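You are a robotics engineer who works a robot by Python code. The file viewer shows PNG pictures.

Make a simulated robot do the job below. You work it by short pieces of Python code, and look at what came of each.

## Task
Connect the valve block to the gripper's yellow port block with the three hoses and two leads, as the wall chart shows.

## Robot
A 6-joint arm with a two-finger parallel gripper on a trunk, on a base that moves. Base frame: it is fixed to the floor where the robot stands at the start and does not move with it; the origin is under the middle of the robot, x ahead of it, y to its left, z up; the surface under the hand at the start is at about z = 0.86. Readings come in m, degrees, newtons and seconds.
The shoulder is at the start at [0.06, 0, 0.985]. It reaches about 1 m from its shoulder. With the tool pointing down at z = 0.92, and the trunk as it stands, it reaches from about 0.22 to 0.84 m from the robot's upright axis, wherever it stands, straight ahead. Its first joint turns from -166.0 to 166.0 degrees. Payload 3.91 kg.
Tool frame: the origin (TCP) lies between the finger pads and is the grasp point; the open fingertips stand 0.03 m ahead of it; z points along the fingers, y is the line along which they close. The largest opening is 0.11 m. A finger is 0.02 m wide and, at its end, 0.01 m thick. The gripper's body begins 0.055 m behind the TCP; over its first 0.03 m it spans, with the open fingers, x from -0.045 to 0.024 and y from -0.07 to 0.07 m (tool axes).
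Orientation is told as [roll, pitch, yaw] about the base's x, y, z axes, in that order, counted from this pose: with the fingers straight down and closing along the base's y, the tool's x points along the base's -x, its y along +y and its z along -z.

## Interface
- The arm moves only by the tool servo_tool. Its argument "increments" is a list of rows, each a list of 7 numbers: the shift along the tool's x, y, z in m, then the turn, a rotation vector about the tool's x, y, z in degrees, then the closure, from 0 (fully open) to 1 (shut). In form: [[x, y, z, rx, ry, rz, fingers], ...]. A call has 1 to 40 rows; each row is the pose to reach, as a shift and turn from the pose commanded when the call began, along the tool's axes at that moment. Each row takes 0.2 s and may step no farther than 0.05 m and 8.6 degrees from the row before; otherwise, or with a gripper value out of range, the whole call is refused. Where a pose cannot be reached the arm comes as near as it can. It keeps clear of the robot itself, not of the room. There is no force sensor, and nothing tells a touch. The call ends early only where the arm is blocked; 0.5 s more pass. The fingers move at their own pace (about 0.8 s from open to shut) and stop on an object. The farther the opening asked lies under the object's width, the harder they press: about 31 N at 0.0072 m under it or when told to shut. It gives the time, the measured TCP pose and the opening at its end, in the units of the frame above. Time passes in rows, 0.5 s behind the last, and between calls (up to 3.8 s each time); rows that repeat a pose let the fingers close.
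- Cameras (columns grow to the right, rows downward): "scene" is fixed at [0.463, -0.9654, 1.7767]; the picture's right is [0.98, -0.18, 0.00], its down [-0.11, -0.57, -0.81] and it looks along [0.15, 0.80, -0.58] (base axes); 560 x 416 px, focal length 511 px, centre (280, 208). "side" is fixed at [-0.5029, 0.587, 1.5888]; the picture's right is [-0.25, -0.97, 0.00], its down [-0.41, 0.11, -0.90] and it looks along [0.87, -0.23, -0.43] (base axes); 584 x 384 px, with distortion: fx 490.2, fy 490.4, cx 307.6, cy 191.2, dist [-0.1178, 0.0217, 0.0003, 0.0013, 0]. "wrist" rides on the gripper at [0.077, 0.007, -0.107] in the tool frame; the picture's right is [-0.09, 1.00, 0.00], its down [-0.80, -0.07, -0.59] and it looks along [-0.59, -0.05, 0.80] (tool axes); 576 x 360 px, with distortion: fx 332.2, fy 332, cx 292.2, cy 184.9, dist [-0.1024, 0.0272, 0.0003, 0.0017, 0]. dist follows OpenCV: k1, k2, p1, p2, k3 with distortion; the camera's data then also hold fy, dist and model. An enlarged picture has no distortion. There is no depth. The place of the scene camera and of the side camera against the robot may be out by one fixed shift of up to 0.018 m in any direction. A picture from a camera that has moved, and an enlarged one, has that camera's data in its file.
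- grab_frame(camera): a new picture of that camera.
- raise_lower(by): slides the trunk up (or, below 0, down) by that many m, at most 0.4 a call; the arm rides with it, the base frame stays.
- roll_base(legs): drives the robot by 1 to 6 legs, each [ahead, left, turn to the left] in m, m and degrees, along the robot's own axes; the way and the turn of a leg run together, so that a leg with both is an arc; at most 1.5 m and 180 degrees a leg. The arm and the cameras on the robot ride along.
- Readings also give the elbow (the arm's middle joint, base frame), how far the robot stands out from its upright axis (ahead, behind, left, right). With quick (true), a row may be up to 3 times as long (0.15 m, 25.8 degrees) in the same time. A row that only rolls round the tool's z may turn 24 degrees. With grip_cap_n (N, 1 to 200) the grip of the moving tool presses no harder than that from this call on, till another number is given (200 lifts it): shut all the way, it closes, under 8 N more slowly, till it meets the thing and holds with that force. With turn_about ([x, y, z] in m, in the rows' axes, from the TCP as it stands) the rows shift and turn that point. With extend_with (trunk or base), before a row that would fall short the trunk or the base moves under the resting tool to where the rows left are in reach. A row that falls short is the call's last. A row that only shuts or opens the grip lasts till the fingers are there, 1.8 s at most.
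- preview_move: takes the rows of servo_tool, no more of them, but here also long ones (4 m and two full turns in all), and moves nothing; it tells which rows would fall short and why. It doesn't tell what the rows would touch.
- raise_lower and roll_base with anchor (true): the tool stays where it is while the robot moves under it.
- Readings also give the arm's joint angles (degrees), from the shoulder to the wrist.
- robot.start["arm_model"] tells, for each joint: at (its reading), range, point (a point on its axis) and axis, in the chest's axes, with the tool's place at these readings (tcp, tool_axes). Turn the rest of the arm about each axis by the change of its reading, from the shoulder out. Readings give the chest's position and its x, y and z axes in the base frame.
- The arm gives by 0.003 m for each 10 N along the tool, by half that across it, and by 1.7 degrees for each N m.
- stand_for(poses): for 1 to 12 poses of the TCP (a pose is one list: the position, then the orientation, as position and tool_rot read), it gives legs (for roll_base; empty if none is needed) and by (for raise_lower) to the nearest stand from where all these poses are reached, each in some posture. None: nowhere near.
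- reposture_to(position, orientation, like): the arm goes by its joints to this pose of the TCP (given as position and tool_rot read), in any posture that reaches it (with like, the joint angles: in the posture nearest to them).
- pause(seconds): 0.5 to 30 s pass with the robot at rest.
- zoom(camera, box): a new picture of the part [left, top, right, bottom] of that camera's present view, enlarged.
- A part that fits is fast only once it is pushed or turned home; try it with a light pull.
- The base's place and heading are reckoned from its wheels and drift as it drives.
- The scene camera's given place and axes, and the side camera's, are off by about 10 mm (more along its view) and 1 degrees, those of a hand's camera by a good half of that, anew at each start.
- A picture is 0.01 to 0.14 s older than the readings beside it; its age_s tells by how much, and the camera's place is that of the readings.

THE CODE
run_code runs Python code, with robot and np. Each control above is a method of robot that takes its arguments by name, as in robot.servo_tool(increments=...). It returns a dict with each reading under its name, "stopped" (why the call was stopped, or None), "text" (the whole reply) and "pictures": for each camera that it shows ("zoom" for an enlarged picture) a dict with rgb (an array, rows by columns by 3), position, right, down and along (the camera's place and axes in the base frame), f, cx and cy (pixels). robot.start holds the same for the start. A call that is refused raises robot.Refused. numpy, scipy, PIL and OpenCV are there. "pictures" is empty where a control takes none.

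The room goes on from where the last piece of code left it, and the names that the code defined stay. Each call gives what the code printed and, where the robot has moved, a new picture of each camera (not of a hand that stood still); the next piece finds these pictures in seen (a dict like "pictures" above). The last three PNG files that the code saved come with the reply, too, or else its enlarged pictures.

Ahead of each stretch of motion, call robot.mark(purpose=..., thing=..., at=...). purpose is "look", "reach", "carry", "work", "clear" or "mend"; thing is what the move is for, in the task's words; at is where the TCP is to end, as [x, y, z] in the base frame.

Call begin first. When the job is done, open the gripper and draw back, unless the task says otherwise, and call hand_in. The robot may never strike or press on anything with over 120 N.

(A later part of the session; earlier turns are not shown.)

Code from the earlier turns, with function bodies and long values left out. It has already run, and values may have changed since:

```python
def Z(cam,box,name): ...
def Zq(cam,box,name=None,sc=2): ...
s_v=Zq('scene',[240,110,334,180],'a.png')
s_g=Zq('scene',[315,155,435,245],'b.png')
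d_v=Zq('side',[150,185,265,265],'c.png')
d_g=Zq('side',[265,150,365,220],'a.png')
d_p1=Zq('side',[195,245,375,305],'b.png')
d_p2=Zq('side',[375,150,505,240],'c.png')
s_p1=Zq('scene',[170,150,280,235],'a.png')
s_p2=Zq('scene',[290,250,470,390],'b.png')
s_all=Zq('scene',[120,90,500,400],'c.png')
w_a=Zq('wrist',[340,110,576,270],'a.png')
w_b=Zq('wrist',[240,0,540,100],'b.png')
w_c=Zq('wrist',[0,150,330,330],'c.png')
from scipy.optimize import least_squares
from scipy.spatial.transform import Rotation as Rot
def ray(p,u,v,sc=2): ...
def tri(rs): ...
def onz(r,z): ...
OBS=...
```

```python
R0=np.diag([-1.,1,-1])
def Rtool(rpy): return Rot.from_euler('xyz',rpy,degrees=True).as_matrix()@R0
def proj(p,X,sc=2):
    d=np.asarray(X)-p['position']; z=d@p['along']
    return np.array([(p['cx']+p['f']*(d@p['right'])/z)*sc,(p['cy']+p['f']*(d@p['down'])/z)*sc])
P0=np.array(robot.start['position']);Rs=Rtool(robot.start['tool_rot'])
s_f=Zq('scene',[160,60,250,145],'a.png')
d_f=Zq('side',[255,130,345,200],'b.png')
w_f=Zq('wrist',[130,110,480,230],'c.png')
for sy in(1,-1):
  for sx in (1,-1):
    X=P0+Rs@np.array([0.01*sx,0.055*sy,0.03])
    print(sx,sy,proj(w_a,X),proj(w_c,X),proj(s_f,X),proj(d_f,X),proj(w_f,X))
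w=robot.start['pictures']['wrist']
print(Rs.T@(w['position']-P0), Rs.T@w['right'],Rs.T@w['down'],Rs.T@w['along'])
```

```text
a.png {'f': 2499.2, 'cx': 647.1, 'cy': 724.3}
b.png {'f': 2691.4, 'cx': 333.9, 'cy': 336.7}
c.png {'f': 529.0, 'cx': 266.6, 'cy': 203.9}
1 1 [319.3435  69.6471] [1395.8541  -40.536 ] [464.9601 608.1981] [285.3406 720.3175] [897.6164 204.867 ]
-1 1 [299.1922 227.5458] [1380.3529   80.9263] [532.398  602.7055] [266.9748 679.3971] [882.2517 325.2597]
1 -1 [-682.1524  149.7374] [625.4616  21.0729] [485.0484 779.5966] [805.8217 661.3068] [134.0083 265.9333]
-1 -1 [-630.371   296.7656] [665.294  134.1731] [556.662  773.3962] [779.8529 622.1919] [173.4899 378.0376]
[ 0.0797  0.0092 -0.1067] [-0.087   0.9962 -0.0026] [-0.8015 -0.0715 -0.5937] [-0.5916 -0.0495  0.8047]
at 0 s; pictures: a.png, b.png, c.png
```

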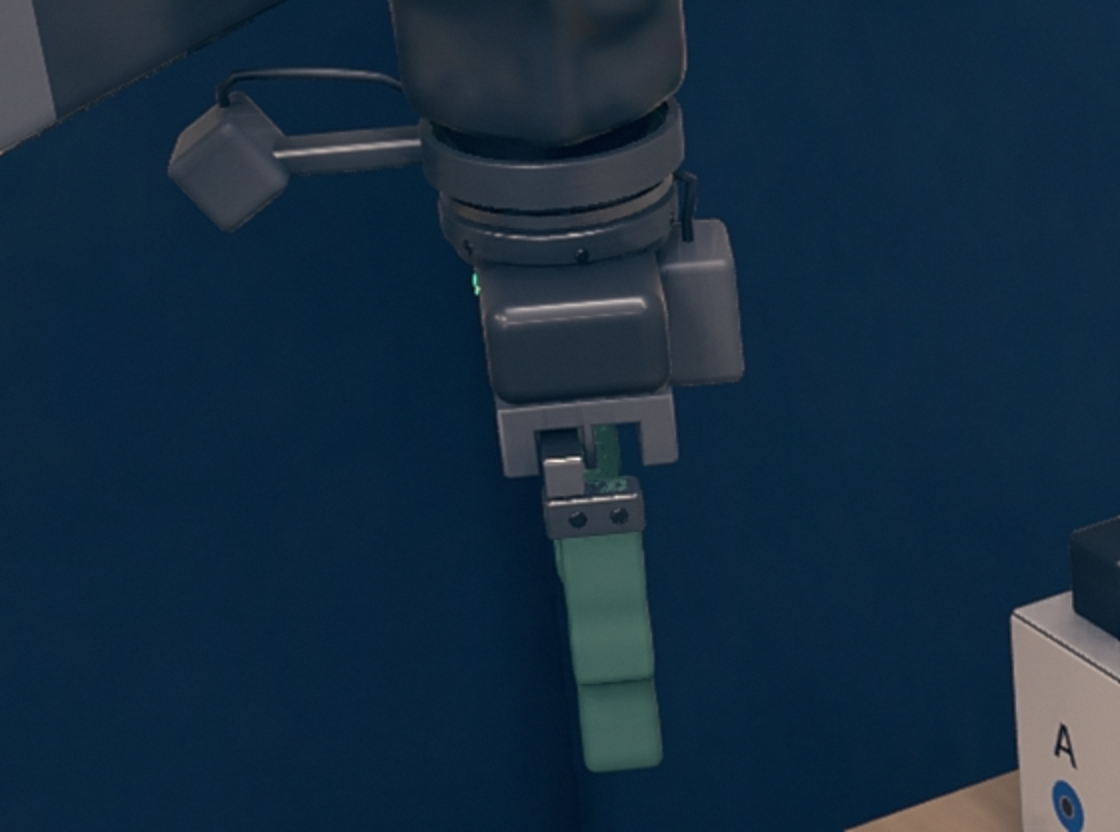

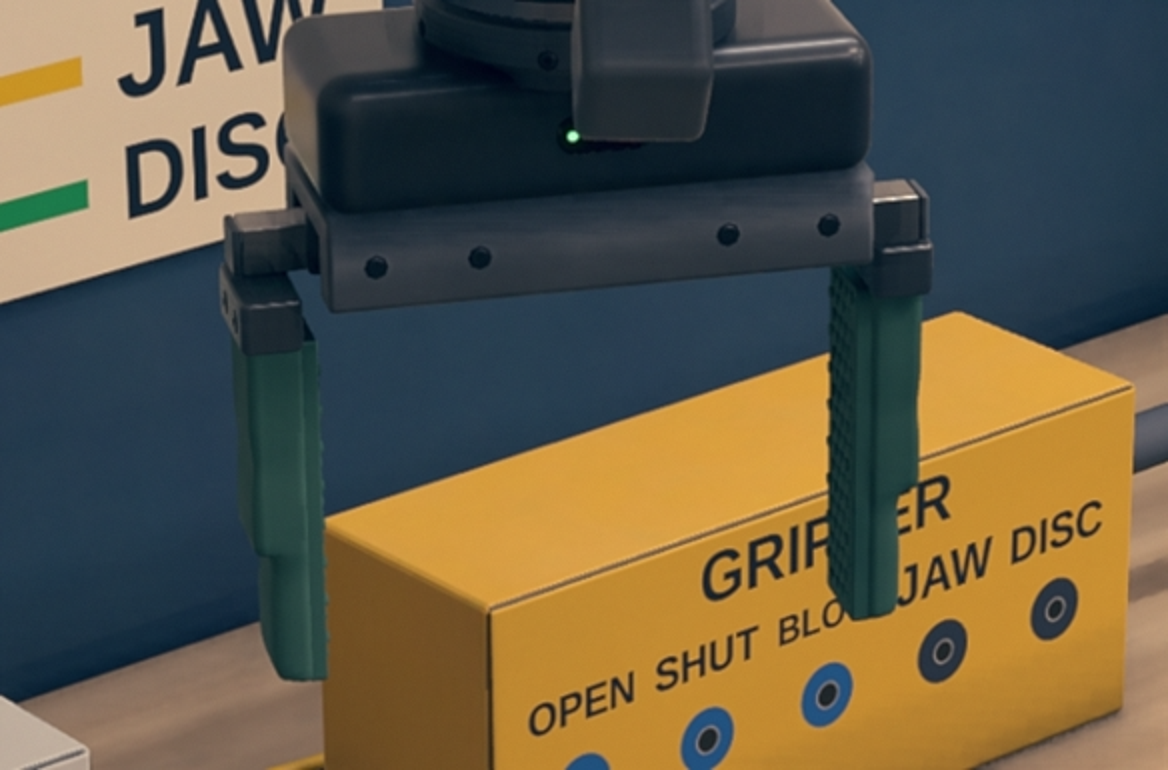

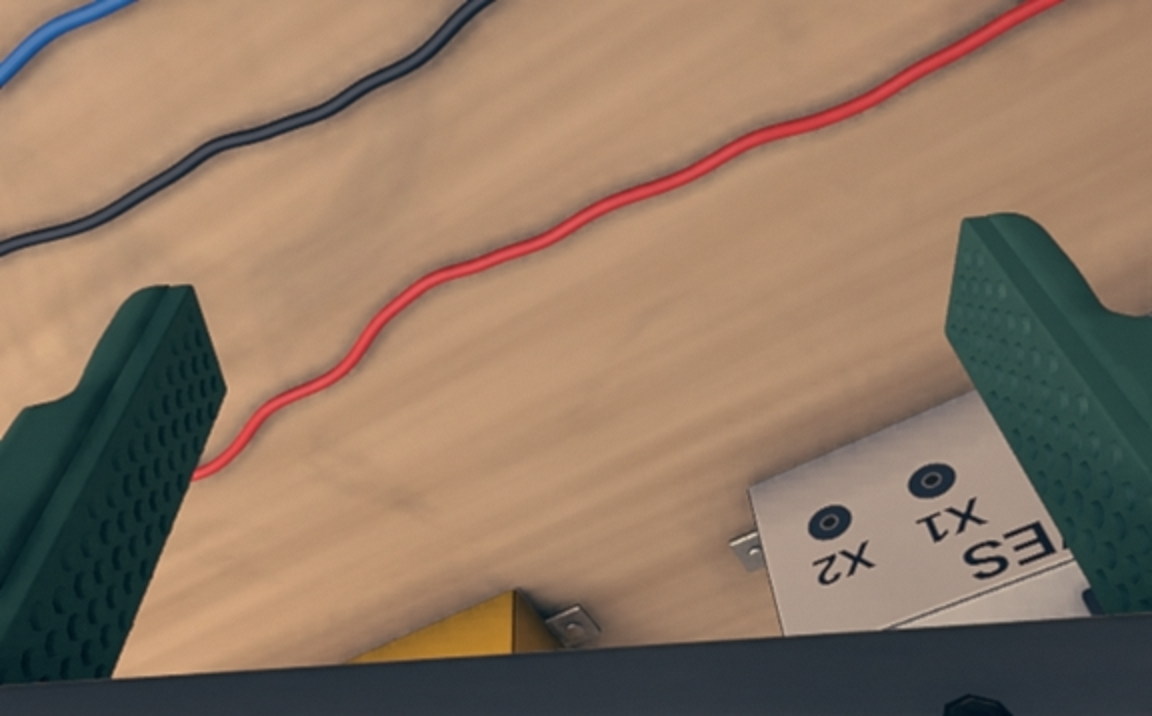

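```python
def camR(p): return np.stack([p['right'],p['down'],p['along']],1)
def corr(p,c,kind):
    # c: 6-vector: shift and rotation in the camera's own axes
    R=camR(p); q=dict(p)
    q['position']=np.array(p['position'])+R@c[:3]
    R2=R@Rot.from_rotvec(c[3:]).as_matrix()
    q['right'],q['down'],q['along']=R2[:,0],R2[:,1],R2[:,2]
    return q
FOBS=[('w',w_f,(0.0093,0.055,0.03),963,219),('w',w_f,(-0.0093,0.055,0.03),946,331),('w',w_f,(0.0093,-0.055,0.03),191,286),('w',w_f,(-0.0093,-0.055,0.03),226,390),
('d',d_f,(0.0093,0.055,0.03),326,680),('d',d_f,(0.0093,-0.055,0.03),857,617),('d',d_f,(-0.0093,-0.055,0.03),829,585),
('s',s_f,(0.0093,-0.064,0.03),586,770),('s',s_f,(-0.0093,-0.064,0.03),662,766)]
names=list(OBS)
X0=np.array([tri([ray(p,u,v) for _,p,u,v in OBS[k]])[0] for k in names])
ci={'s':0,'d':1,'w':2}
def res(x):
    C=x[:18].reshape(3,6); X=x[18:].reshape(-1,3); D=dict(zip(names,X)); r=[]
    for k in names:
        for c,p,u,v in OBS[k]:
            q=corr(p,C[ci[c]],c); r+=list((proj(q,D[k])-[u,v])/2.0)
    for c,p,t,u,v in FOBS:
        q=corr(p,C[ci[c]],c); r+=list((proj(q,P0+Rs@np.array(t))-[u,v])/(3.0 if c=='w' else 4))
    for i,(a,b) in enumerate([(0.014,1.0),(0.014,1.0),(0.005,0.6)]):
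        r+=list(C[i,:3]/a)+list(np.degrees(C[i,3:])/b)
    for grp in (['A','B','C','X1','X2','OPEN','SHUT','BLOW','JAW','DISC'],['v_bl','v_br','g_bl','g_br'],['v_tl','v_tr','v_trb','g_tl','g_tr','g_tlb','g_trb'],['red1boot','blk1boot','blu1boot','red2boot','blk2boot','blu2boot']):
        z=np.array([D[k][2] for k in grp]); r+=list((z-z.mean())/0.0007)
    return np.array(r)
sol=least_squares(res,np.r_[np.zeros(18),X0.ravel()],loss='soft_l1')
C=sol.x[:18].reshape(3,6); D=dict(zip(names,sol.x[18:].reshape(-1,3)))
print(C[:,:3],np.degrees(C[:,3:]),np.sqrt(np.mean(sol.fun**2)))
for k in names: print(k,D[k])
```

```text
[[-0.014  -0.0012  0.0397]
 [-0.0051  0.0072  0.0128]
 [-0.0068 -0.0019  0.0015]] [[-0.2159 -0.9019  0.717 ]
 [-0.0597 -0.2436 -0.1191]
 [ 0.0514 -0.6804  0.2792]] 0.4735642826020116
A [0.6388 0.6188 0.9082]
B [0.6589 0.5783 0.9082]
C [0.6787 0.5379 0.9082]
X1 [0.6985 0.4971 0.9083]
X2 [0.7186 0.4565 0.9081]
OPEN [0.8034 0.2829 0.9081]
SHUT [0.8232 0.2423 0.9082]
BLOW [0.8431 0.2015 0.9083]
JAW [0.8631 0.1608 0.9083]
DISC [0.8828 0.1201 0.9084]
v_tl [0.6262 0.6475 0.9709]
v_tr [0.7335 0.4289 0.9709]
v_bl [0.6262 0.6477 0.8656]
v_br [0.7334 0.4291 0.8656]
v_trb [0.8022 0.4621 0.9711]
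g_tl [0.7913 0.3114 0.971 ]
g_tr [0.8981 0.0926 0.9709]
g_bl [0.7906 0.3112 0.8656]
g_br [0.8983 0.0923 0.8656]
g_tlb [0.8583 0.3432 0.972 ]
g_trb [0.9663 0.1259 0.9712]
red1tip [0.4847 0.5941 0.8714]
blk1tip [0.4546 0.4307 0.8712]
blu1tip [0.4183 0.3814 0.8714]
grn1tip [0.396  0.2657 0.8712]
red1boot [0.5113 0.537  0.8717]
blk1boot [0.4803 0.3729 0.8721]
blu1boot [0.4435 0.3233 0.8719]
grn1boot [0.4144 0.2263 0.8719]
red2tip [ 0.7919 -0.0522  0.8715]
blk2tip [ 0.7516 -0.2203  0.8717]
red2boot [0.7645 0.0046 0.8716]
blk2boot [ 0.7255 -0.1629  0.8717]
blu2boot [ 0.6813 -0.2167  0.8717]
plate1 [ 0.7466 -0.1691  0.8723]
bolt1 [ 0.7634 -0.176   0.8806]
bolt2 [ 0.8162 -0.2837  0.8805]
pipe_wall [0.9209 0.5695 0.9338]
at 0 s; pictures: none, as the robot has not moved
```

```python
th=np.arctan2(D['DISC'][0]-D['A'][0],-(D['DISC'][1]-D['A'][1])); print(np.degrees(th))
Rb=Rot.from_euler('z',th).as_matrix()
B=lambda X:Rb.T@np.asarray(X)
def cr(c,p,u,v): return ray(corr(p,C[ci[c]],c),u,v)
for k in names: print(k,B(D[k]))
zt=0.8656
for nm,c,p,u,v,z in [('tbl FL','s',s_all,89,243,zt),('tbl front','s',s_all,640,830,zt),('tbl back1','s',s_v,601,178,zt),('tbl back2','s',s_g,1119,506,zt),
 ('yel R tip','s',s_g,1028,677,zt+.006),('yel R front','s',s_g,1008,665,zt+.007),('yel R boot','s',s_g,921,606,zt+.006),('yel cable','s',s_g,800,532,zt+.003),('yel gap','s',s_v,885,514,zt+.003),('yel gap2','s',s_v,1050,647,zt+.003),
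 ('yel L tip','d',d_v,81,487,zt+.006),('yel L front','d',d_v,108,479,zt+.007),('grn2tip','s',s_p2,402,785,zt+.006),('grn2boot','s',s_p2,315,699,zt+.006),('blu2tip','s',s_p2,382,620,zt+.006),
 ('plate2','s',s_p2,688,632,zt+.007),('plate3','s',s_p2,959,437,zt+.007),('board','s',s_all,982,537,zt),('cond0','s',s_g,728,546,zt+0.055),('cond1','s',s_all,918,420,zt+0.055),('cond2','s',s_all,932,490,zt+0.055)]:
    print(nm,B(onz(cr(c,p,u,v),z)))
for nm,a,b in [('sol1',(s_v,264,91),(d_v,405,211)),('sol1b',(s_v,205,55),(d_v,304,243)),('sol3',(s_v,456,206),(d_v,695,113)),('pin1',(s_p2,654,12),(d_p2,393,45)),('pin2',(s_p2,563,257),(d_p2,761,90))]:
    x,e=tri([cr('s',*a),cr('d',*b)]); print(nm,B(x),e)
r_=Zq('scene',[0,220,230,416],'a.png')
r_=Zq('side',[380,220,584,384],'b.png')
```

```text
26.067390121467866
A [0.8458 0.2752 0.9082]
B [0.846  0.23   0.9082]
C [0.846  0.1849 0.9082]
X1 [0.8459 0.1396 0.9083]
X2 [0.8461 0.0943 0.9081]
OPEN [ 0.846  -0.0989  0.9081]
SHUT [ 0.846  -0.1441  0.9082]
BLOW [ 0.8459 -0.1895  0.9083]
JAW [ 0.8459 -0.2348  0.9083]
DISC [ 0.8458 -0.28    0.9084]
v_tl [0.847  0.3064 0.9709]
v_tr [0.8474 0.0629 0.9709]
v_bl [0.8471 0.3066 0.8656]
v_br [0.8473 0.0632 0.8656]
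v_trb [0.9236 0.0626 0.9711]
g_tl [ 0.8476 -0.068   0.971 ]
g_tr [ 0.8474 -0.3115  0.9709]
g_bl [ 0.8469 -0.0679  0.8656]
g_br [ 0.8475 -0.3119  0.8656]
g_tlb [ 0.9218 -0.0689  0.972 ]
g_trb [ 0.9233 -0.3116  0.9712]
red1tip [0.6965 0.3207 0.8714]
blk1tip [0.5976 0.1871 0.8712]
blu1tip [0.5433 0.1588 0.8714]
grn1tip [0.4725 0.0647 0.8712]
red1boot [0.6953 0.2577 0.8717]
blk1boot [0.5953 0.1239 0.8721]
blu1boot [0.5404 0.0955 0.8719]
grn1boot [0.4717 0.0211 0.8719]
red2tip [ 0.6885 -0.3949  0.8715]
blk2tip [ 0.5783 -0.5282  0.8717]
red2boot [ 0.6888 -0.3319  0.8716]
blk2boot [ 0.5801 -0.4651  0.8717]
blu2boot [ 0.5167 -0.494   0.8717]
plate1 [ 0.5964 -0.48    0.8723]
bolt1 [ 0.6084 -0.4935  0.8806]
bolt2 [ 0.6085 -0.6135  0.8805]
pipe_wall [1.0774 0.1069 0.9338]
tbl FL [0.4323 0.3761 0.8656]
tbl front [ 0.4294 -0.6207  0.8656]
tbl back1 [1.0679 0.3764 0.8656]
tbl back2 [ 1.0691 -0.3224  0.8656]
yel R tip [ 0.9721 -0.3677  0.8716]
yel R front [ 0.9708 -0.3609  0.8726]
yel R boot [ 0.9737 -0.3244  0.8716]
yel cable [ 0.9763 -0.273   0.8686]
yel gap [0.9984 0.1485 0.8686]
yel gap2 [0.9871 0.0619 0.8686]
yel L tip [1.0011 0.3073 0.8716]
yel L front [0.9987 0.2999 0.8726]
grn2tip [ 0.4739 -0.6109  0.8716]
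grn2boot [ 0.4737 -0.5674  0.8716]
blu2tip [ 0.5148 -0.5568  0.8716]
plate2 [ 0.5962 -0.6261  0.8726]
plate3 [ 0.7429 -0.6258  0.8726]
board [ 0.8709 -0.5842  0.8656]
cond0 [ 0.8972 -0.3096  0.9206]
cond1 [ 0.8958 -0.481   0.9206]
cond2 [ 0.83   -0.5498  0.9206]
sol1 [0.8617 0.26   1.0026] [0.0001335711679881937, 0.0001335711679880863]
sol1b [0.8619 0.2895 1.0027] [4.299380773127195e-06, 4.299380772988028e-06]
sol3 [0.8624 0.1697 1.0028] [8.464536605455807e-05, 8.464536605486004e-05]
pin1 [ 0.7081 -0.4845  1.0042] [0.00018092609030441914, 0.00018092609030474904]
pin2 [ 0.5906 -0.5535  1.0034] [0.00037188845171827586, 0.0003718884517180553]
a.png {'f': 1083.8, 'cx': 594.3, 'cy': -25.5}
b.png {'f': 1079.6, 'cx': -109.4, 'cy': -63.7}
at 0 s; pictures: a.png, b.png
```

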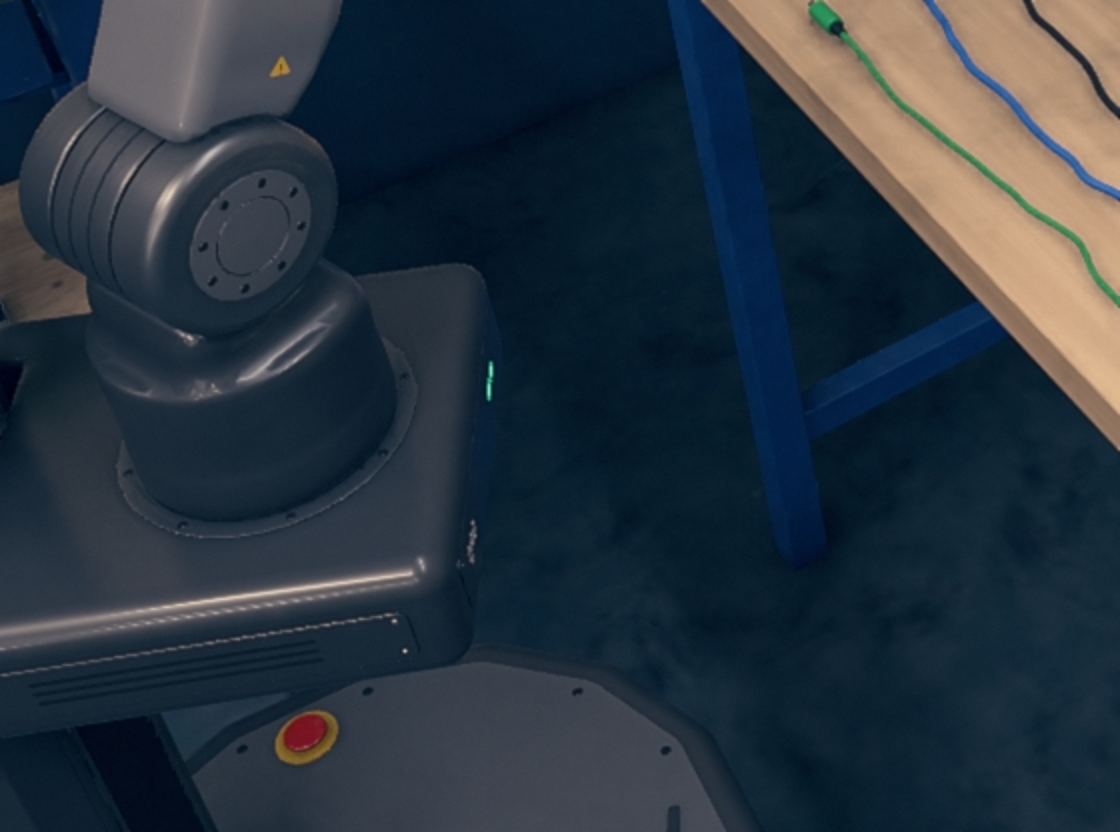

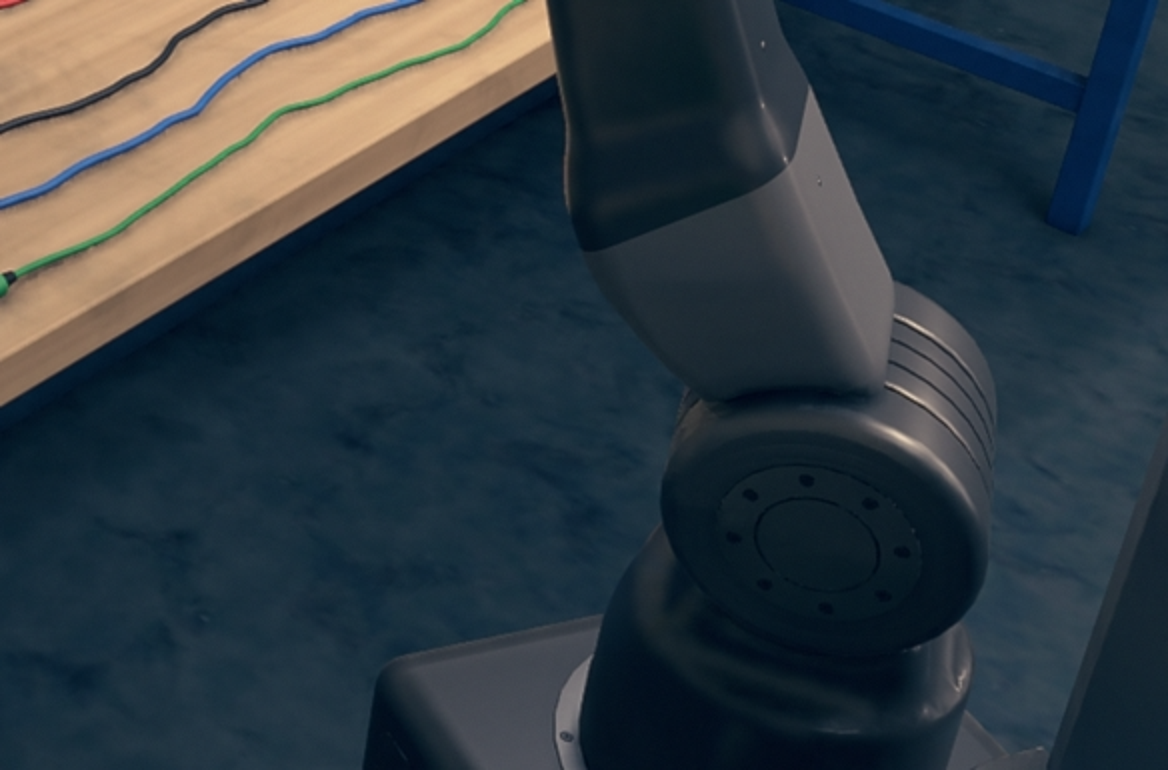

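```python
pl=Zq('scene',[0,220,230,416])
for u,v in [(474,268),(455,580),(0,640)]: print(onz(cr('s',pl,u,v),0.806))
print('leg foot',B(onz(cr('s',pl,803,560),0.0)))
def Rg(yaw,tilt,roll=0):
    # yaw: direction of the plug in bench axes (0 = toward wall); tilt: hand leans back toward the cable
    return Rb@Rot.from_euler('z',yaw,degrees=True).as_matrix()@Rot.from_euler('x',roll,degrees=True).as_matrix()@Rot.from_euler('y',-tilt,degrees=True).as_matrix()@R0
def rpy(R): return Rot.from_matrix(R@R0.T).as_euler('xyz',degrees=True)
print(Rb.T@Rg(0,20))
poses=[]
for (u,v,z,y,t) in [(0.696,0.27,0.895,90,20),(0.825,0.275,0.93,0,20),(0.825,-0.28,0.93,0,20),(0.971,-0.345,0.895,-90,0),(0.472,0.03,0.895,90,20),(0.96,-0.2,1.15,-90,0)]:
    poses.append(list(Rb@np.array([u,v,z]))+list(rpy(Rg(y,t))))
r=robot.stand_for(poses=[[float(a) for a in p] for p in poses]); print(r['text'])
```

```text
[0.1723 0.1196 0.806 ]
[ 0.1826 -0.1247  0.806 ]
[-0.0501 -0.1179  0.806 ]
leg foot [0.49   0.3364 0.    ]
[[-0.9397 -0.      0.342 ]
 [ 0.      1.     -0.    ]
 [-0.342   0.     -0.9397]]
legs: [[0.45, 0.0, 0.0]]
by: -0.1
at 0 s; pictures: scene, wrist, side, 022_zoom.png
```

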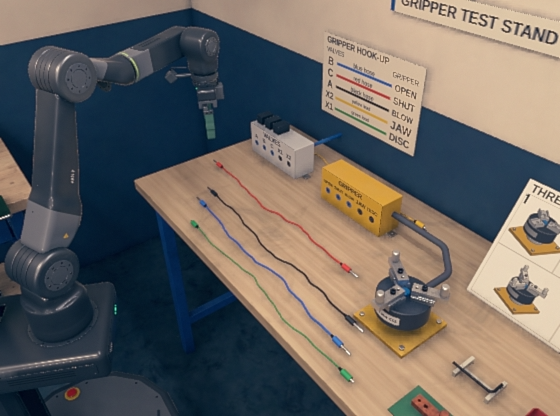

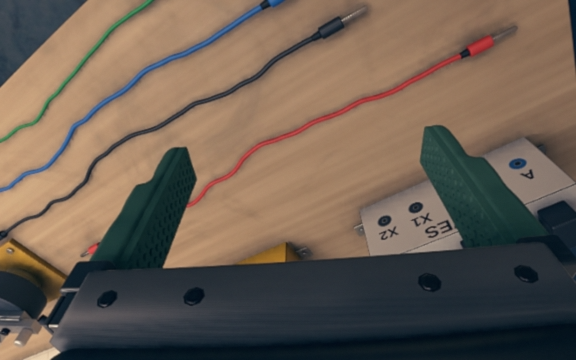

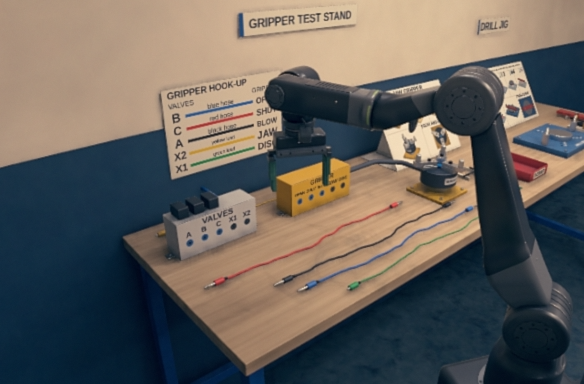

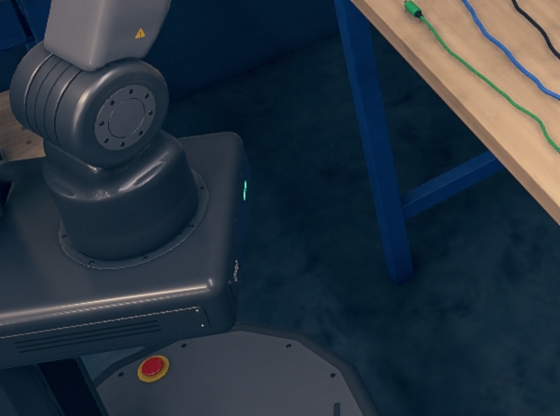

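```python
LOG=[]
tgt=Rb@np.array([0.20,-0.14,0]); a=np.radians(26.0)
d=Rot.from_euler('z',-a/2).as_matrix()@tgt/(np.sin(a/2)/(a/2)); print(d)
robot.mark(purpose='reach',thing='red hose',at=[float(x) for x in Rb@np.array([0.68,0.22,1.141])])
r=robot.roll_base(legs=[[float(d[0]),float(d[1]),26.0]])
print(r['text'])
LOG.append(r)
```

```text
[ 0.2284 -0.0919  0.    ]
clock: 2.1
position: [0.5131, 0.4943, 1.1401]
tool_rot: [-0.1, 0.0, 26.1]
width: 0.1101
joint angles: [-47.4, 31.9, 0.0, 55.1, 0.0, 93.1, 47.4]
elbow: [0.3464, 0.164, 1.3773]
trunk travel left (down, up): [-0.4, 0.14]
robot x, y, heading: [0.2436, -0.0391, 26.2]
stands out: [0.53, 0.28, 0.452, 0.28]
chest position: [0.241, -0.0374, 0.9843]
chest axes: [[0.8981, 0.4398, -0.0009], [-0.4398, 0.8981, -0.0012], [0.0003, 0.0015, 1.0]]
at 2 s; pictures: scene, wrist, side
```

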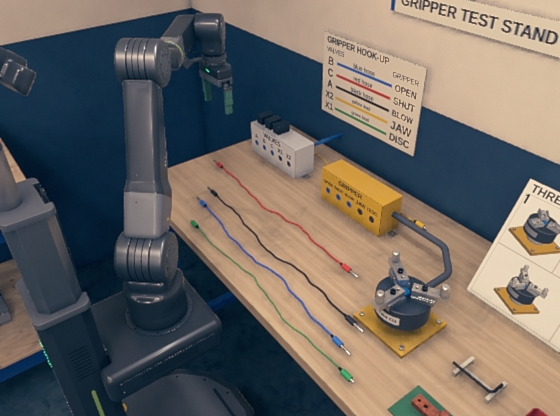

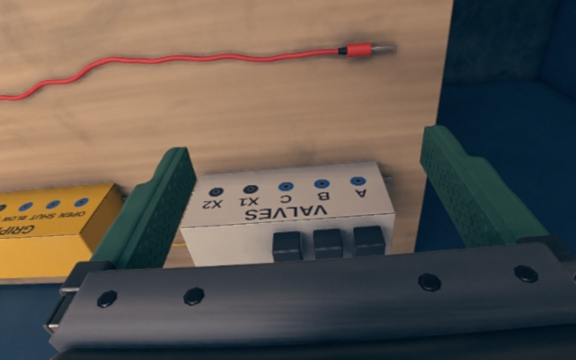

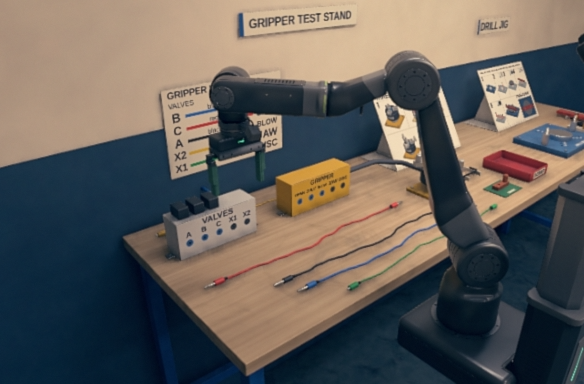

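```python
P1=np.array(r['position']);R1=Rtool(r['tool_rot'])
w=seen['wrist']
print(R1.T@(w['position']-P1), R1.T@w['right'],R1.T@w['down'],R1.T@w['along'])
w1_v=Zq('wrist',[175,140,415,290],'a.png')
w1_r=Zq('wrist',[320,20,416,80],'b.png')
w1_g=Zq('wrist',[0,160,160,260],'c.png')
```

```text
[ 0.0764  0.0064 -0.108 ] [-0.0869  0.9962  0.0019] [-0.8019 -0.0689 -0.5935] [-0.5911 -0.053   0.8049]
a.png {'f': 776.3, 'cx': 281.7, 'cy': 106.6}
b.png {'f': 1826.2, 'cx': -141.7, 'cy': 941.7}
c.png {'f': 1048.7, 'cx': 1001.1, 'cy': 93.3}
at 2 s; pictures: a.png, b.png, c.png
```

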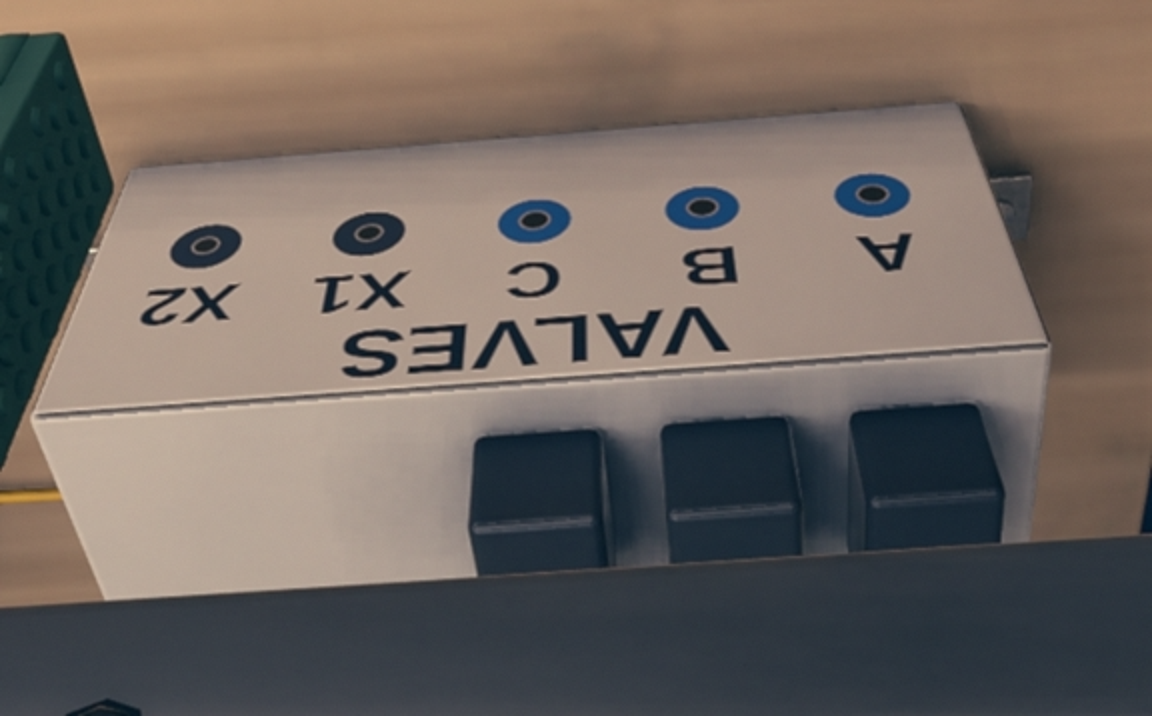

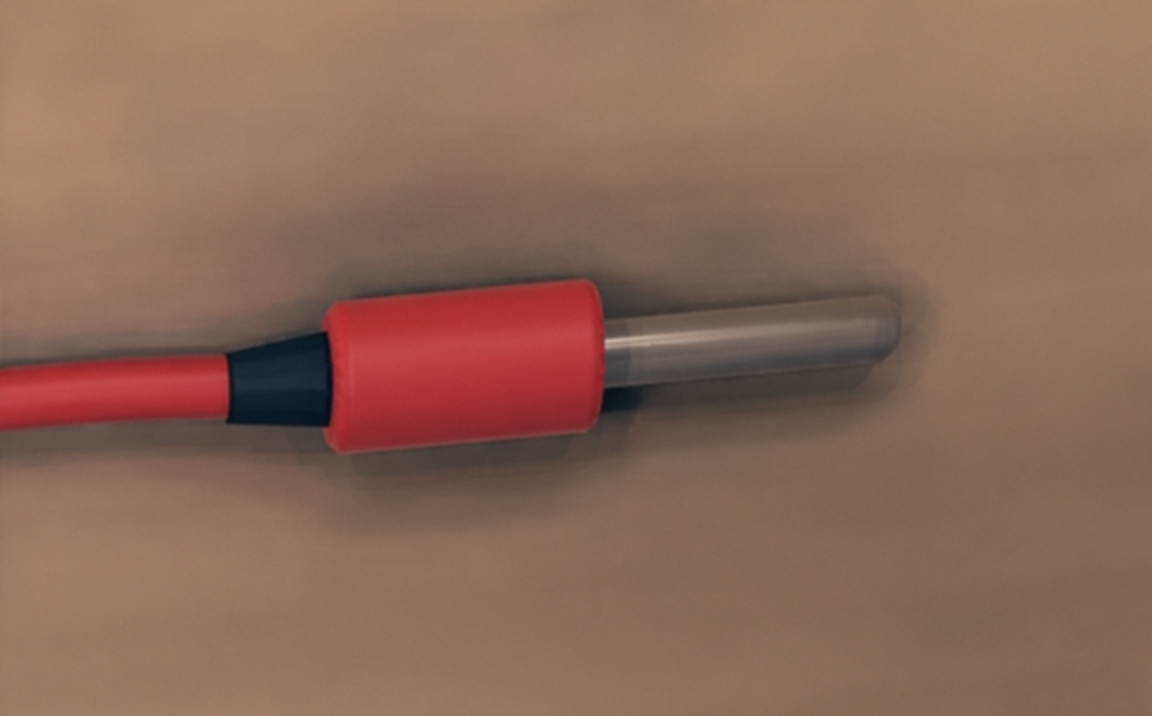

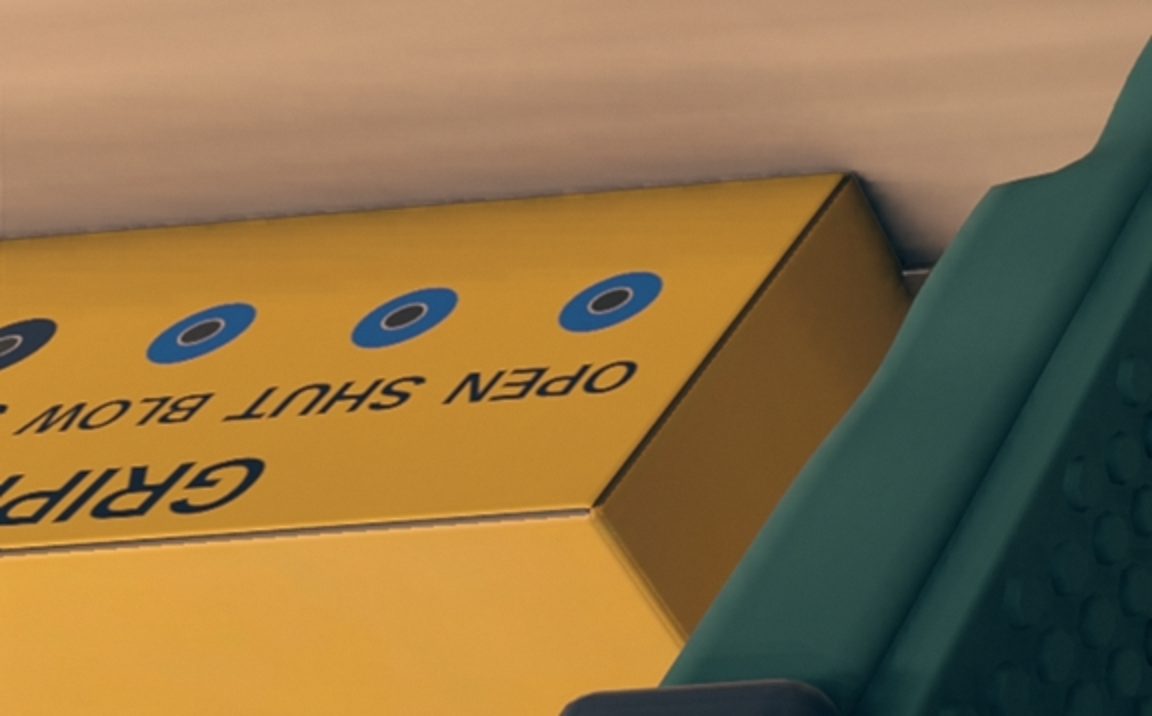

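```python
s1_f=Zq('scene',[175,55,265,122],'a.png')
d1_f=Zq('side',[185,130,290,205],'b.png')
```

```text
a.png {'f': 3170.6, 'cx': 652.5, 'cy': 950.0}
b.png {'f': 2493.1, 'cx': 651.8, 'cy': 314.3}
at 2 s; pictures: a.png, b.png
```

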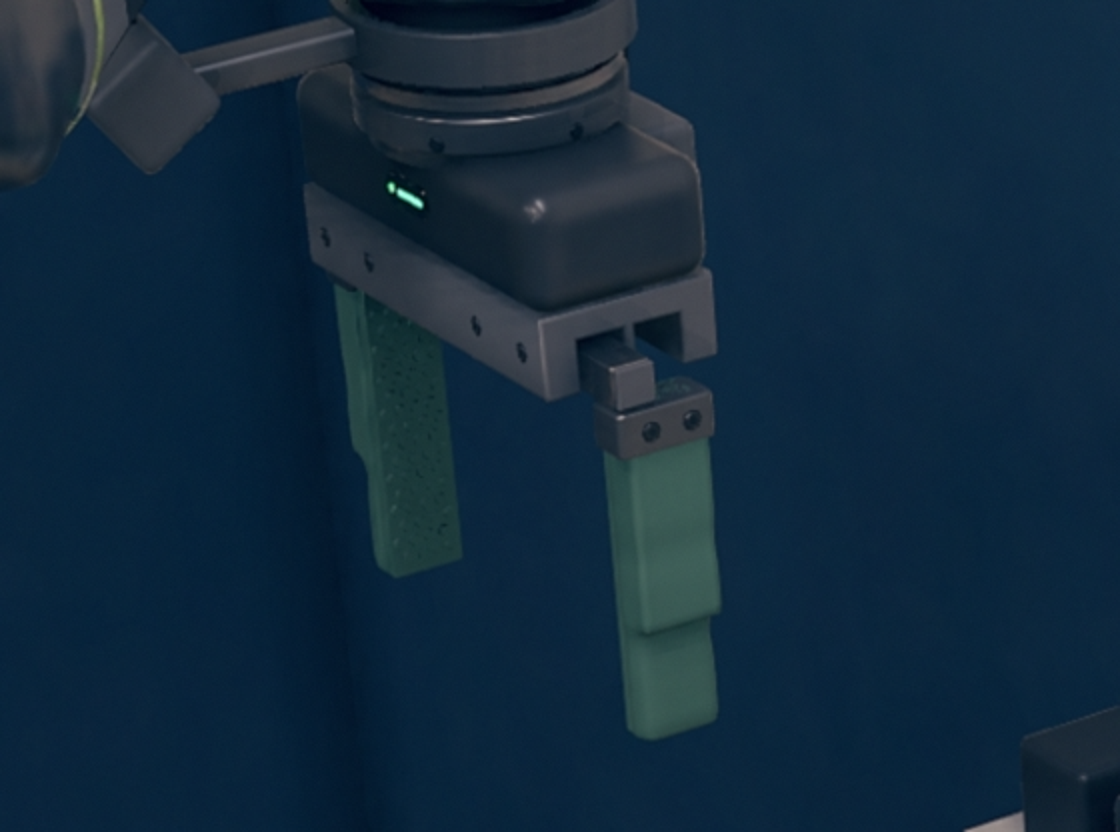

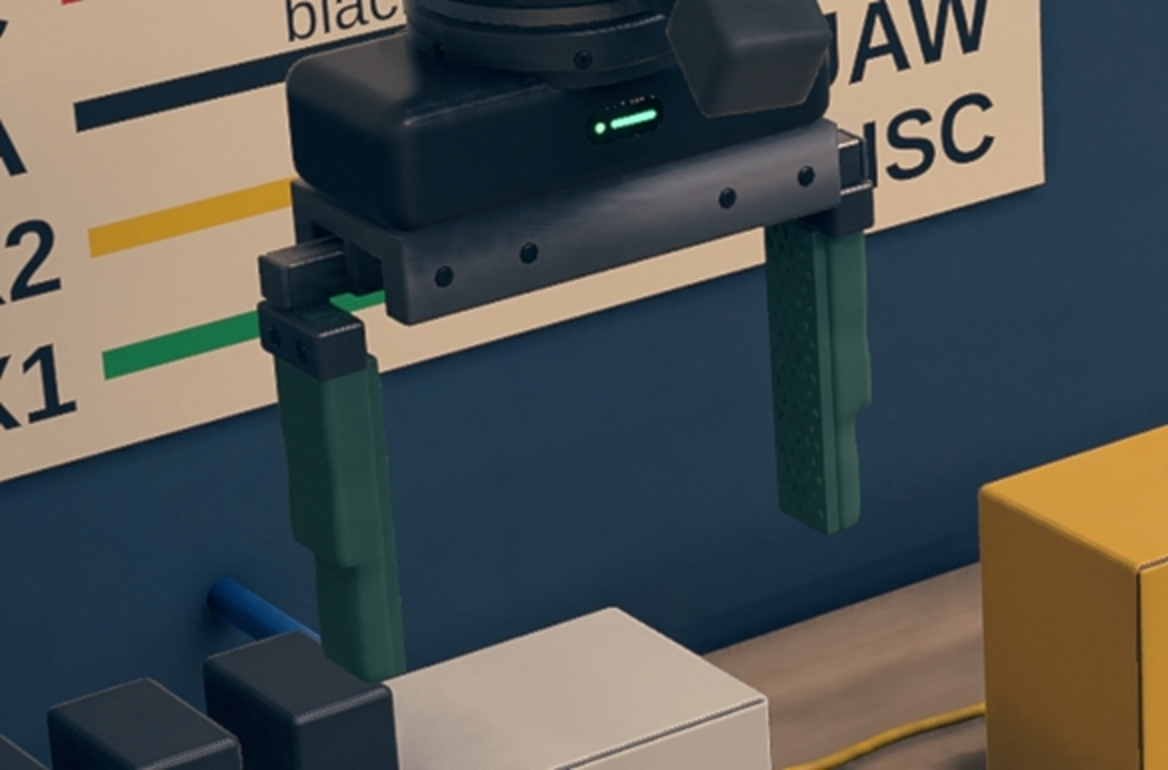

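```python
# working frame: bench axes (u to the wall, v to the left, z up)
def toB(p):
    q=dict(p)
    for k in('position','right','down','along'): q[k]=Rb.T@np.array(p[k])
    return q
def rv(v): return Rot.from_rotvec(v).as_matrix()
w0=robot.start['pictures']['wrist']
Mp0=np.array([0.077,0.007,-0.107]); MR0=Rot.from_matrix([Rs.T@camR(w0),R1.T@camR(w)]).mean().as_matrix()
def toolpose(Pr,Rr,w):
    Rw=camR(w)@MR0.T; R=Rot.from_matrix([Rr,Rw]).mean().as_matrix()
    return Rb.T@(0.5*(Pr+w['position']-R@Mp0)),Rb.T@R
ST={0:toolpose(P0,Rs,w0),1:toolpose(P1,R1,w)}
print(ST)
STS={0:(np.array([.004,.004,.001]),np.radians([.1,.1,.4])),1:(np.array([.0003]*3),np.radians([.08]*3))}
FX={'s':toB(robot.start['pictures']['scene']),'d':toB(robot.start['pictures']['side'])}
K=lambda p:(p['f']*2,p['cx']*2,p['cy']*2)
WO=[] # world points: name, cam, station, K, u, v, sigma
for k,ob in OBS.items():
    for c,p,u,v in ob: WO.append((k,c,0,K(p),u,v,3.0 if 'tip' in k or 'pipe' in k or 'plate' in k or '_' in k else 1.2))
for k,u,v in [('A',872,194),('B',702,207),('C',534,220),('X1',368,233),('X2',205,246),('v_tl',1050,344),('v_tr',33,416),('v_bl',957,102),('v_br',131,168)]: WO.append((k,'w',1,K(w1_v),u,v,3 if '_' in k else 1.2))
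for k,u,v in [('OPEN',610,301),('SHUT',404,317),('BLOW',201,333),('g_tl',594,510),('g_bl',850,172)]: WO.append((k,'w',1,K(w1_g),u,v,3 if '_' in k else 1.5))
WO+=[('red1tip','w',1,K(w1_r),876,329,8),('red1boot','w',1,K(w1_r),227,388,4)]
TO=[] # tool points
def tp(name,g):
    if name[0]=='f': return np.array([g[0]*name[1],0.055*name[2],g[1]])
    return np.array([g[2],(g[3] if abs(name[1])==2 else g[4])*np.sign(name[1]),g[5]])
for sx,sy,u,v in [(1,1,963,219),(-1,1,946,331),(1,-1,191,286),(-1,-1,226,390)]: TO.append((('f',sx,sy),'w',0,K(w_f),u,v,1.5))
for sx,sy,u,v in [(1,1,326,680),(1,-1,857,617),(-1,-1,829,585)]: TO.append((('f',sx,sy),'d',0,K(d_f),u,v,3))
for sx,sy,u,v in [(1,-1,829,533),(-1,-1,779,510)]: TO.append((('f',sx,sy),'d',1,K(d1_f),u,v,2))
for sx,sy,u,v in [(1,1,396,577),(-1,1,462,558)]: TO.append((('f',sx,sy),'s',1,K(s1_f),u,v,2))
for c,st,p,L in [('d',0,d_f,[(376,266),(480,257),(728,234),(829,225)]),('d',1,d1_f,[(443,276),(529,253),(728,197),(806,176)]),('s',1,s1_f,[(325,237),(369,262),(476,326),(522,352)])]:
    for i,(u,v) in zip((2,1,-1,-2),L): TO.append((('s',i),c,st,K(p),u,v,1.5))
TO+=[(('s',-2),'w',0,K(w_c),405,547,5),(('s',-1),'w',0,K(w_c),705,530,5)]
wz=Zq('wrist',[390,240,570,330],'a.png')
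```

```text
{0: (array([0.588 , 0.1138, 1.1409]), array([[-0.8983,  0.4394, -0.0001],
       [ 0.4394,  0.8983, -0.0007],
       [-0.0002, -0.0006, -1.    ]])), 1: (array([0.6784, 0.2182, 1.1406]), array([[-1.    , -0.0006, -0.0002],
       [-0.0006,  1.    , -0.0029],
       [ 0.0002, -0.0029, -1.    ]]))}
a.png {'f': 954.7, 'cx': -283.9, 'cy': -125.9}
at 2 s; pictures: a.png
```

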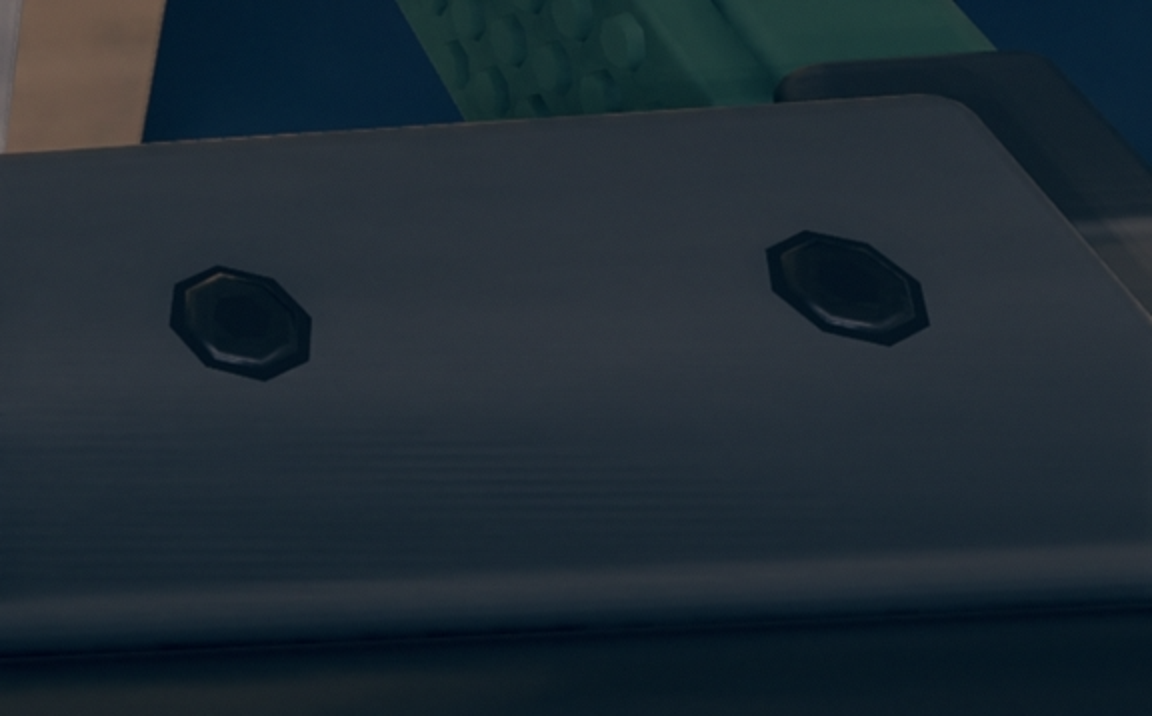

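```python
TO+=[(('s',1),'w',0,K(wz),241,323,4),(('s',2),'w',0,K(wz),848,288,4)]
SOCK=['A','B','C','X1','X2','OPEN','SHUT','BLOW','JAW','DISC']
PT={k:B(D[k]) for k in names}
PAR={'C':np.zeros((3,6)),'g':np.array([0.0093,0.03,0.024,0.045,0.0255,-0.064])}
def pj(Pc,Rc,k,X):
    d=Rc.T@(X-Pc); return np.array([k[1]+k[0]*d[0]/d[2],k[2]+k[0]*d[1]/d[2]])
def mount(c): return Mp0+MR0@c[:3], MR0@rv(c[3:])
def fixed(c,cc):
    R=camR(FX[c]); return FX[c]['position']+R@cc[:3],R@rv(cc[3:])
def BA(verbose=True):
    global PT,CAM,MP,MR,STF
    nm=list(PT); sts=list(ST); ns=len(sts)
    def unpack(x):
        return x[:18].reshape(3,6),x[18:24],x[24:24+6*ns].reshape(ns,6),dict(zip(nm,x[24+6*ns:].reshape(-1,3)))
    def f(x):
        Cc,g,S,X=unpack(x); r=[]
        mp,mr=mount(Cc[2]); cam={'s':fixed('s',Cc[0]),'d':fixed('d',Cc[1])}; T={};W={}
        for i,s in enumerate(sts):
            T[s]=(ST[s][0]+S[i,:3],rv(S[i,3:])@ST[s][1]); W[s]=(T[s][0]+T[s][1]@mp,T[s][1]@mr)
        for k,c,s,kk,u,v,sg in WO:
            Pc,Rc=W[s] if c=='w' else cam[c]; r.append((pj(Pc,Rc,kk,X[k])-(u,v))/sg)
        for k,c,s,kk,u,v,sg in TO:
            Pc,Rc=W[s] if c=='w' else cam[c]; r.append((pj(Pc,Rc,kk,T[s][0]+T[s][1]@tp(k,g))-(u,v))/sg)
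        for i,s in enumerate(sts): r.append(S[i,:3]/STS[s][0]); r.append(S[i,3:]/STS[s][1])
        for i,(a,b) in enumerate([(0.016,1.0),(0.016,1.0),(0.005,0.6)]):
            r.append(Cc[i,:3]/np.array([a,a,1.6*a])); r.append(np.degrees(Cc[i,3:])/b)
        r.append((g-[0.0095,0.03,0.024,0.045,0.0255,-0.064])/[0.001,0.0005,0.001,0.005,0.005,0.005])
        for grp in (SOCK,['v_bl','v_br','g_bl','g_br'],['v_tl','v_tr','v_trb','g_tl','g_tr','g_tlb','g_trb'],['red1boot','blk1boot','blu1boot','red2boot','blk2boot','blu2boot']):
            z=np.array([X[k][2] for k in grp]); r.append((z-z.mean())/0.0006)
        S5=np.array([X[k] for k in SOCK])
        for blk in (S5[:5],S5[5:]): r.append((blk[2:]-2*blk[1:-1]+blk[:-2]).ravel()/0.0001)
        return np.concatenate(r)
    x0=np.r_[PAR['C'].ravel(),PAR['g'],np.zeros(6*ns),np.array([PT[k] for k in nm]).ravel()]
    s=least_squares(f,x0,loss='soft_l1',x_scale='jac',max_nfev=40)
    Cc,g,S,X=unpack(s.x); PAR['C']=Cc;PAR['g']=g;PT=X
    MP,MR=mount(Cc[2]); CAM={'s':fixed('s',Cc[0]),'d':fixed('d',Cc[1])}
    STF={k:(ST[k][0]+S[i,:3],rv(S[i,3:])@ST[k][1]) for i,k in enumerate(sts)}
    if verbose:
        print('rms',np.sqrt(np.mean(s.fun**2)),'\ncam',Cc[:,:3],np.degrees(Cc[:,3:]),'\nmount',MP,'g',g)
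        for i,k in enumerate(sts): print('st',k,S[i,:3]*1000,np.degrees(S[i,3:]))
        e=s.fun[:2*(len(WO)+len(TO))].reshape(-1,2)
        for o,ee in zip(WO+TO,e):
            if np.abs(ee).max()>2.5: print('  big',o[:3],ee)
    return s
s=BA()
for k in PT: print(k,PT[k])
```

```text
rms 0.42273479000950254 
cam [[-0.0134 -0.0011  0.0466]
 [-0.0012  0.0095  0.0154]
 [-0.0052 -0.0046  0.0002]] [[-0.1195 -0.9751  0.5108]
 [ 0.0462 -0.4748 -0.0849]
 [-0.0341 -0.4827  0.4124]] 
mount [ 0.0811  0.0022 -0.1041] g [ 0.0093  0.03    0.0229  0.0451  0.0247 -0.0624]
st 0 [ 0.5016 -0.4874  0.0045] [-0.0618  0.0074  0.1653]
st 1 [-0.0021 -0.0017  0.0045] [-0.0262  0.0189 -0.0054]
  big ('blk1boot', 'd', 0) [-2.7586 -0.4453]
A [0.8445 0.2768 0.9099]
B [0.8446 0.2317 0.9099]
C [0.8448 0.1867 0.9099]
X1 [0.845  0.1416 0.9099]
X2 [0.8451 0.0965 0.9099]
OPEN [ 0.8457 -0.0959  0.9099]
SHUT [ 0.8458 -0.141   0.91  ]
BLOW [ 0.8458 -0.1862  0.91  ]
JAW [ 0.8459 -0.2313  0.91  ]
DISC [ 0.846  -0.2764  0.9101]
v_tl [0.8453 0.308  0.9725]
v_tr [0.8464 0.0655 0.9724]
v_bl [0.8457 0.308  0.8674]
v_br [0.8465 0.0655 0.8674]
v_trb [0.9224 0.0652 0.9726]
g_tl [ 0.8469 -0.0647  0.9723]
g_tr [ 0.8474 -0.3077  0.9724]
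g_bl [ 0.8466 -0.0647  0.8673]
g_br [ 0.8479 -0.308   0.8674]
g_tlb [ 0.9212 -0.0658  0.9731]
g_trb [ 0.9232 -0.3075  0.9727]
red1tip [0.6958 0.3214 0.8729]
blk1tip [0.5975 0.1882 0.8724]
blu1tip [0.5435 0.1598 0.8724]
grn1tip [0.4732 0.0658 0.872 ]
red1boot [0.6949 0.2589 0.873 ]
blk1boot [0.5955 0.1253 0.8733]
blu1boot [0.5409 0.0968 0.8729]
grn1boot [0.4725 0.0224 0.8728]
red2tip [ 0.6898 -0.3911  0.8728]
blk2tip [ 0.5805 -0.5243  0.8727]
red2boot [ 0.6899 -0.3285  0.8728]
blk2boot [ 0.5821 -0.4614  0.8726]
blu2boot [ 0.519  -0.4905  0.8727]
plate1 [ 0.5984 -0.4762  0.8733]
bolt1 [ 0.6103 -0.4897  0.8815]
bolt2 [ 0.6108 -0.6091  0.8815]
pipe_wall [1.0758 0.1097 0.936 ]
at 2 s; pictures: none, as the robot has not moved
```

```python
from scipy.interpolate import PchipInterpolator, CubicSpline
GZ=0.0258
def RG(yaw,tilt,roll=0): return Rb.T@Rg(yaw,tilt,roll)
# commanded state: grasp point G (bench frame), yaw, tilt, roll, opening
CP,CR=ST[1][0].copy(),ST[1][1].copy()
def st_of(P,R,w):
    e=Rot.from_matrix(R@R0.T).as_euler('ZXY',degrees=True)
    return np.r_[P+R@np.array([0,0,GZ]),e[0],-e[2],e[1],w]
CS=st_of(CP,CR,0.11); print(CS)
def pose_of(s):
    R=RG(s[3],s[4],s[5]); return s[:3]-R@np.array([0,0,GZ]),R
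assert np.allclose(pose_of(CS)[1],CR)
def S(u,v,z,yaw,tilt,w,roll=0): return np.array([u,v,z,yaw,tilt,roll,w],float)
def path(start,wps,vmax=0.04,amax=7.5,nmin=3,ease=True):
    pts=np.array([start]+list(wps))
    seg=[max(np.linalg.norm(b[:3]-a[:3])/vmax,np.linalg.norm(b[3:6]-a[3:6])/amax,0.3) for a,b in zip(pts[:-1],pts[1:])]
    t=np.r_[0,np.cumsum(seg)]
    f=PchipInterpolator(t,pts) if len(pts)>2 else (lambda x:pts[0]+np.outer(x/t[-1],pts[1]-pts[0]))
    tt=np.linspace(0,t[-1],400); q=f(tt); dq=np.diff(q,axis=0)
    cost=np.r_[0,np.cumsum(np.maximum(np.maximum(np.linalg.norm(dq[:,:3],axis=1)/vmax,np.linalg.norm(dq[:,3:6],axis=1)/amax),1e-6))]
    L=cost[-1]
    n=max(nmin,int(np.ceil(L+(2.0 if ease else 0))))
    wgt=np.ones(n)
    if ease and n>=3:
        wgt[0]=0.5; wgt[-1]=0.3; wgt[-2]=0.7
    c=np.cumsum(wgt)/wgt.sum()*L
    out=f(np.interp(c,cost,tt)); out[-1]=pts[-1]
    return list(out)
def rows_of(states):
    rows=[]
    for s in states:
        P,R=pose_of(s)
        rows.append([float(a) for a in np.r_[CR.T@(P-CP),Rot.from_matrix(CR.T@R).as_rotvec(degrees=True),np.clip(1-s[6]/0.11,0,1)]])
    return rows
HIST=[]
def run(states,**kw):
    global CP,CR,CS,last
    rows=rows_of(states)
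    r=robot.servo_tool(increments=rows,**kw); last=r
    CS=np.array(states[-1]); CP,CR=pose_of(CS)
    Pm=Rb.T@np.array(r['position']); Rm=Rb.T@Rtool(r['tool_rot'])
    HIST.append((CS.copy(),Pm,Rm,r['width']))
    print('n',len(rows),'stopped',r['stopped'],'t',r['clock'],'cmd',CS,'\n  meas-cmd mm',(Pm-CP)*1000,'deg',Rot.from_matrix(Rm@CR.T).as_rotvec(degrees=True),'width',r['width'],'J',r['joint angles'],r['trunk travel left (down, up)'])
    extra=[l for l in r['text'].split('\n') if l.split(':')[0] not in r]
    if extra: print(extra)
    return r
def mark(p,t,s): robot.mark(purpose=p,thing=t,at=[float(a) for a in Rb@pose_of(s)[0]])
def prev(states): print(robot.preview_move(increments=rows_of(states))['text'])
h=S(0.6953,0.2795,0.874+0.04,89.2,12,0.04)
pp=path(CS,[h]); prev(pp)
mark('reach','red hose',h)
r=run(pp)
```

```text
[ 0.6784  0.2181  1.1148  0.0337 -0.0098 -0.1633  0.11  ]
every row is in reach
n 14 stopped None t 6.4 cmd [ 0.6953  0.2795  0.914  89.2    12.      0.      0.04  ] 
  meas-cmd mm [-1.4042  0.1837  0.3638] deg [-0.0962  0.2948  0.1947] width 0.0406 J [-47.0, 43.0, 0.0, 69.3, 9.6, 59.2, -46.7] [-0.4, 0.14]
at 6 s; pictures: scene, wrist, side
```

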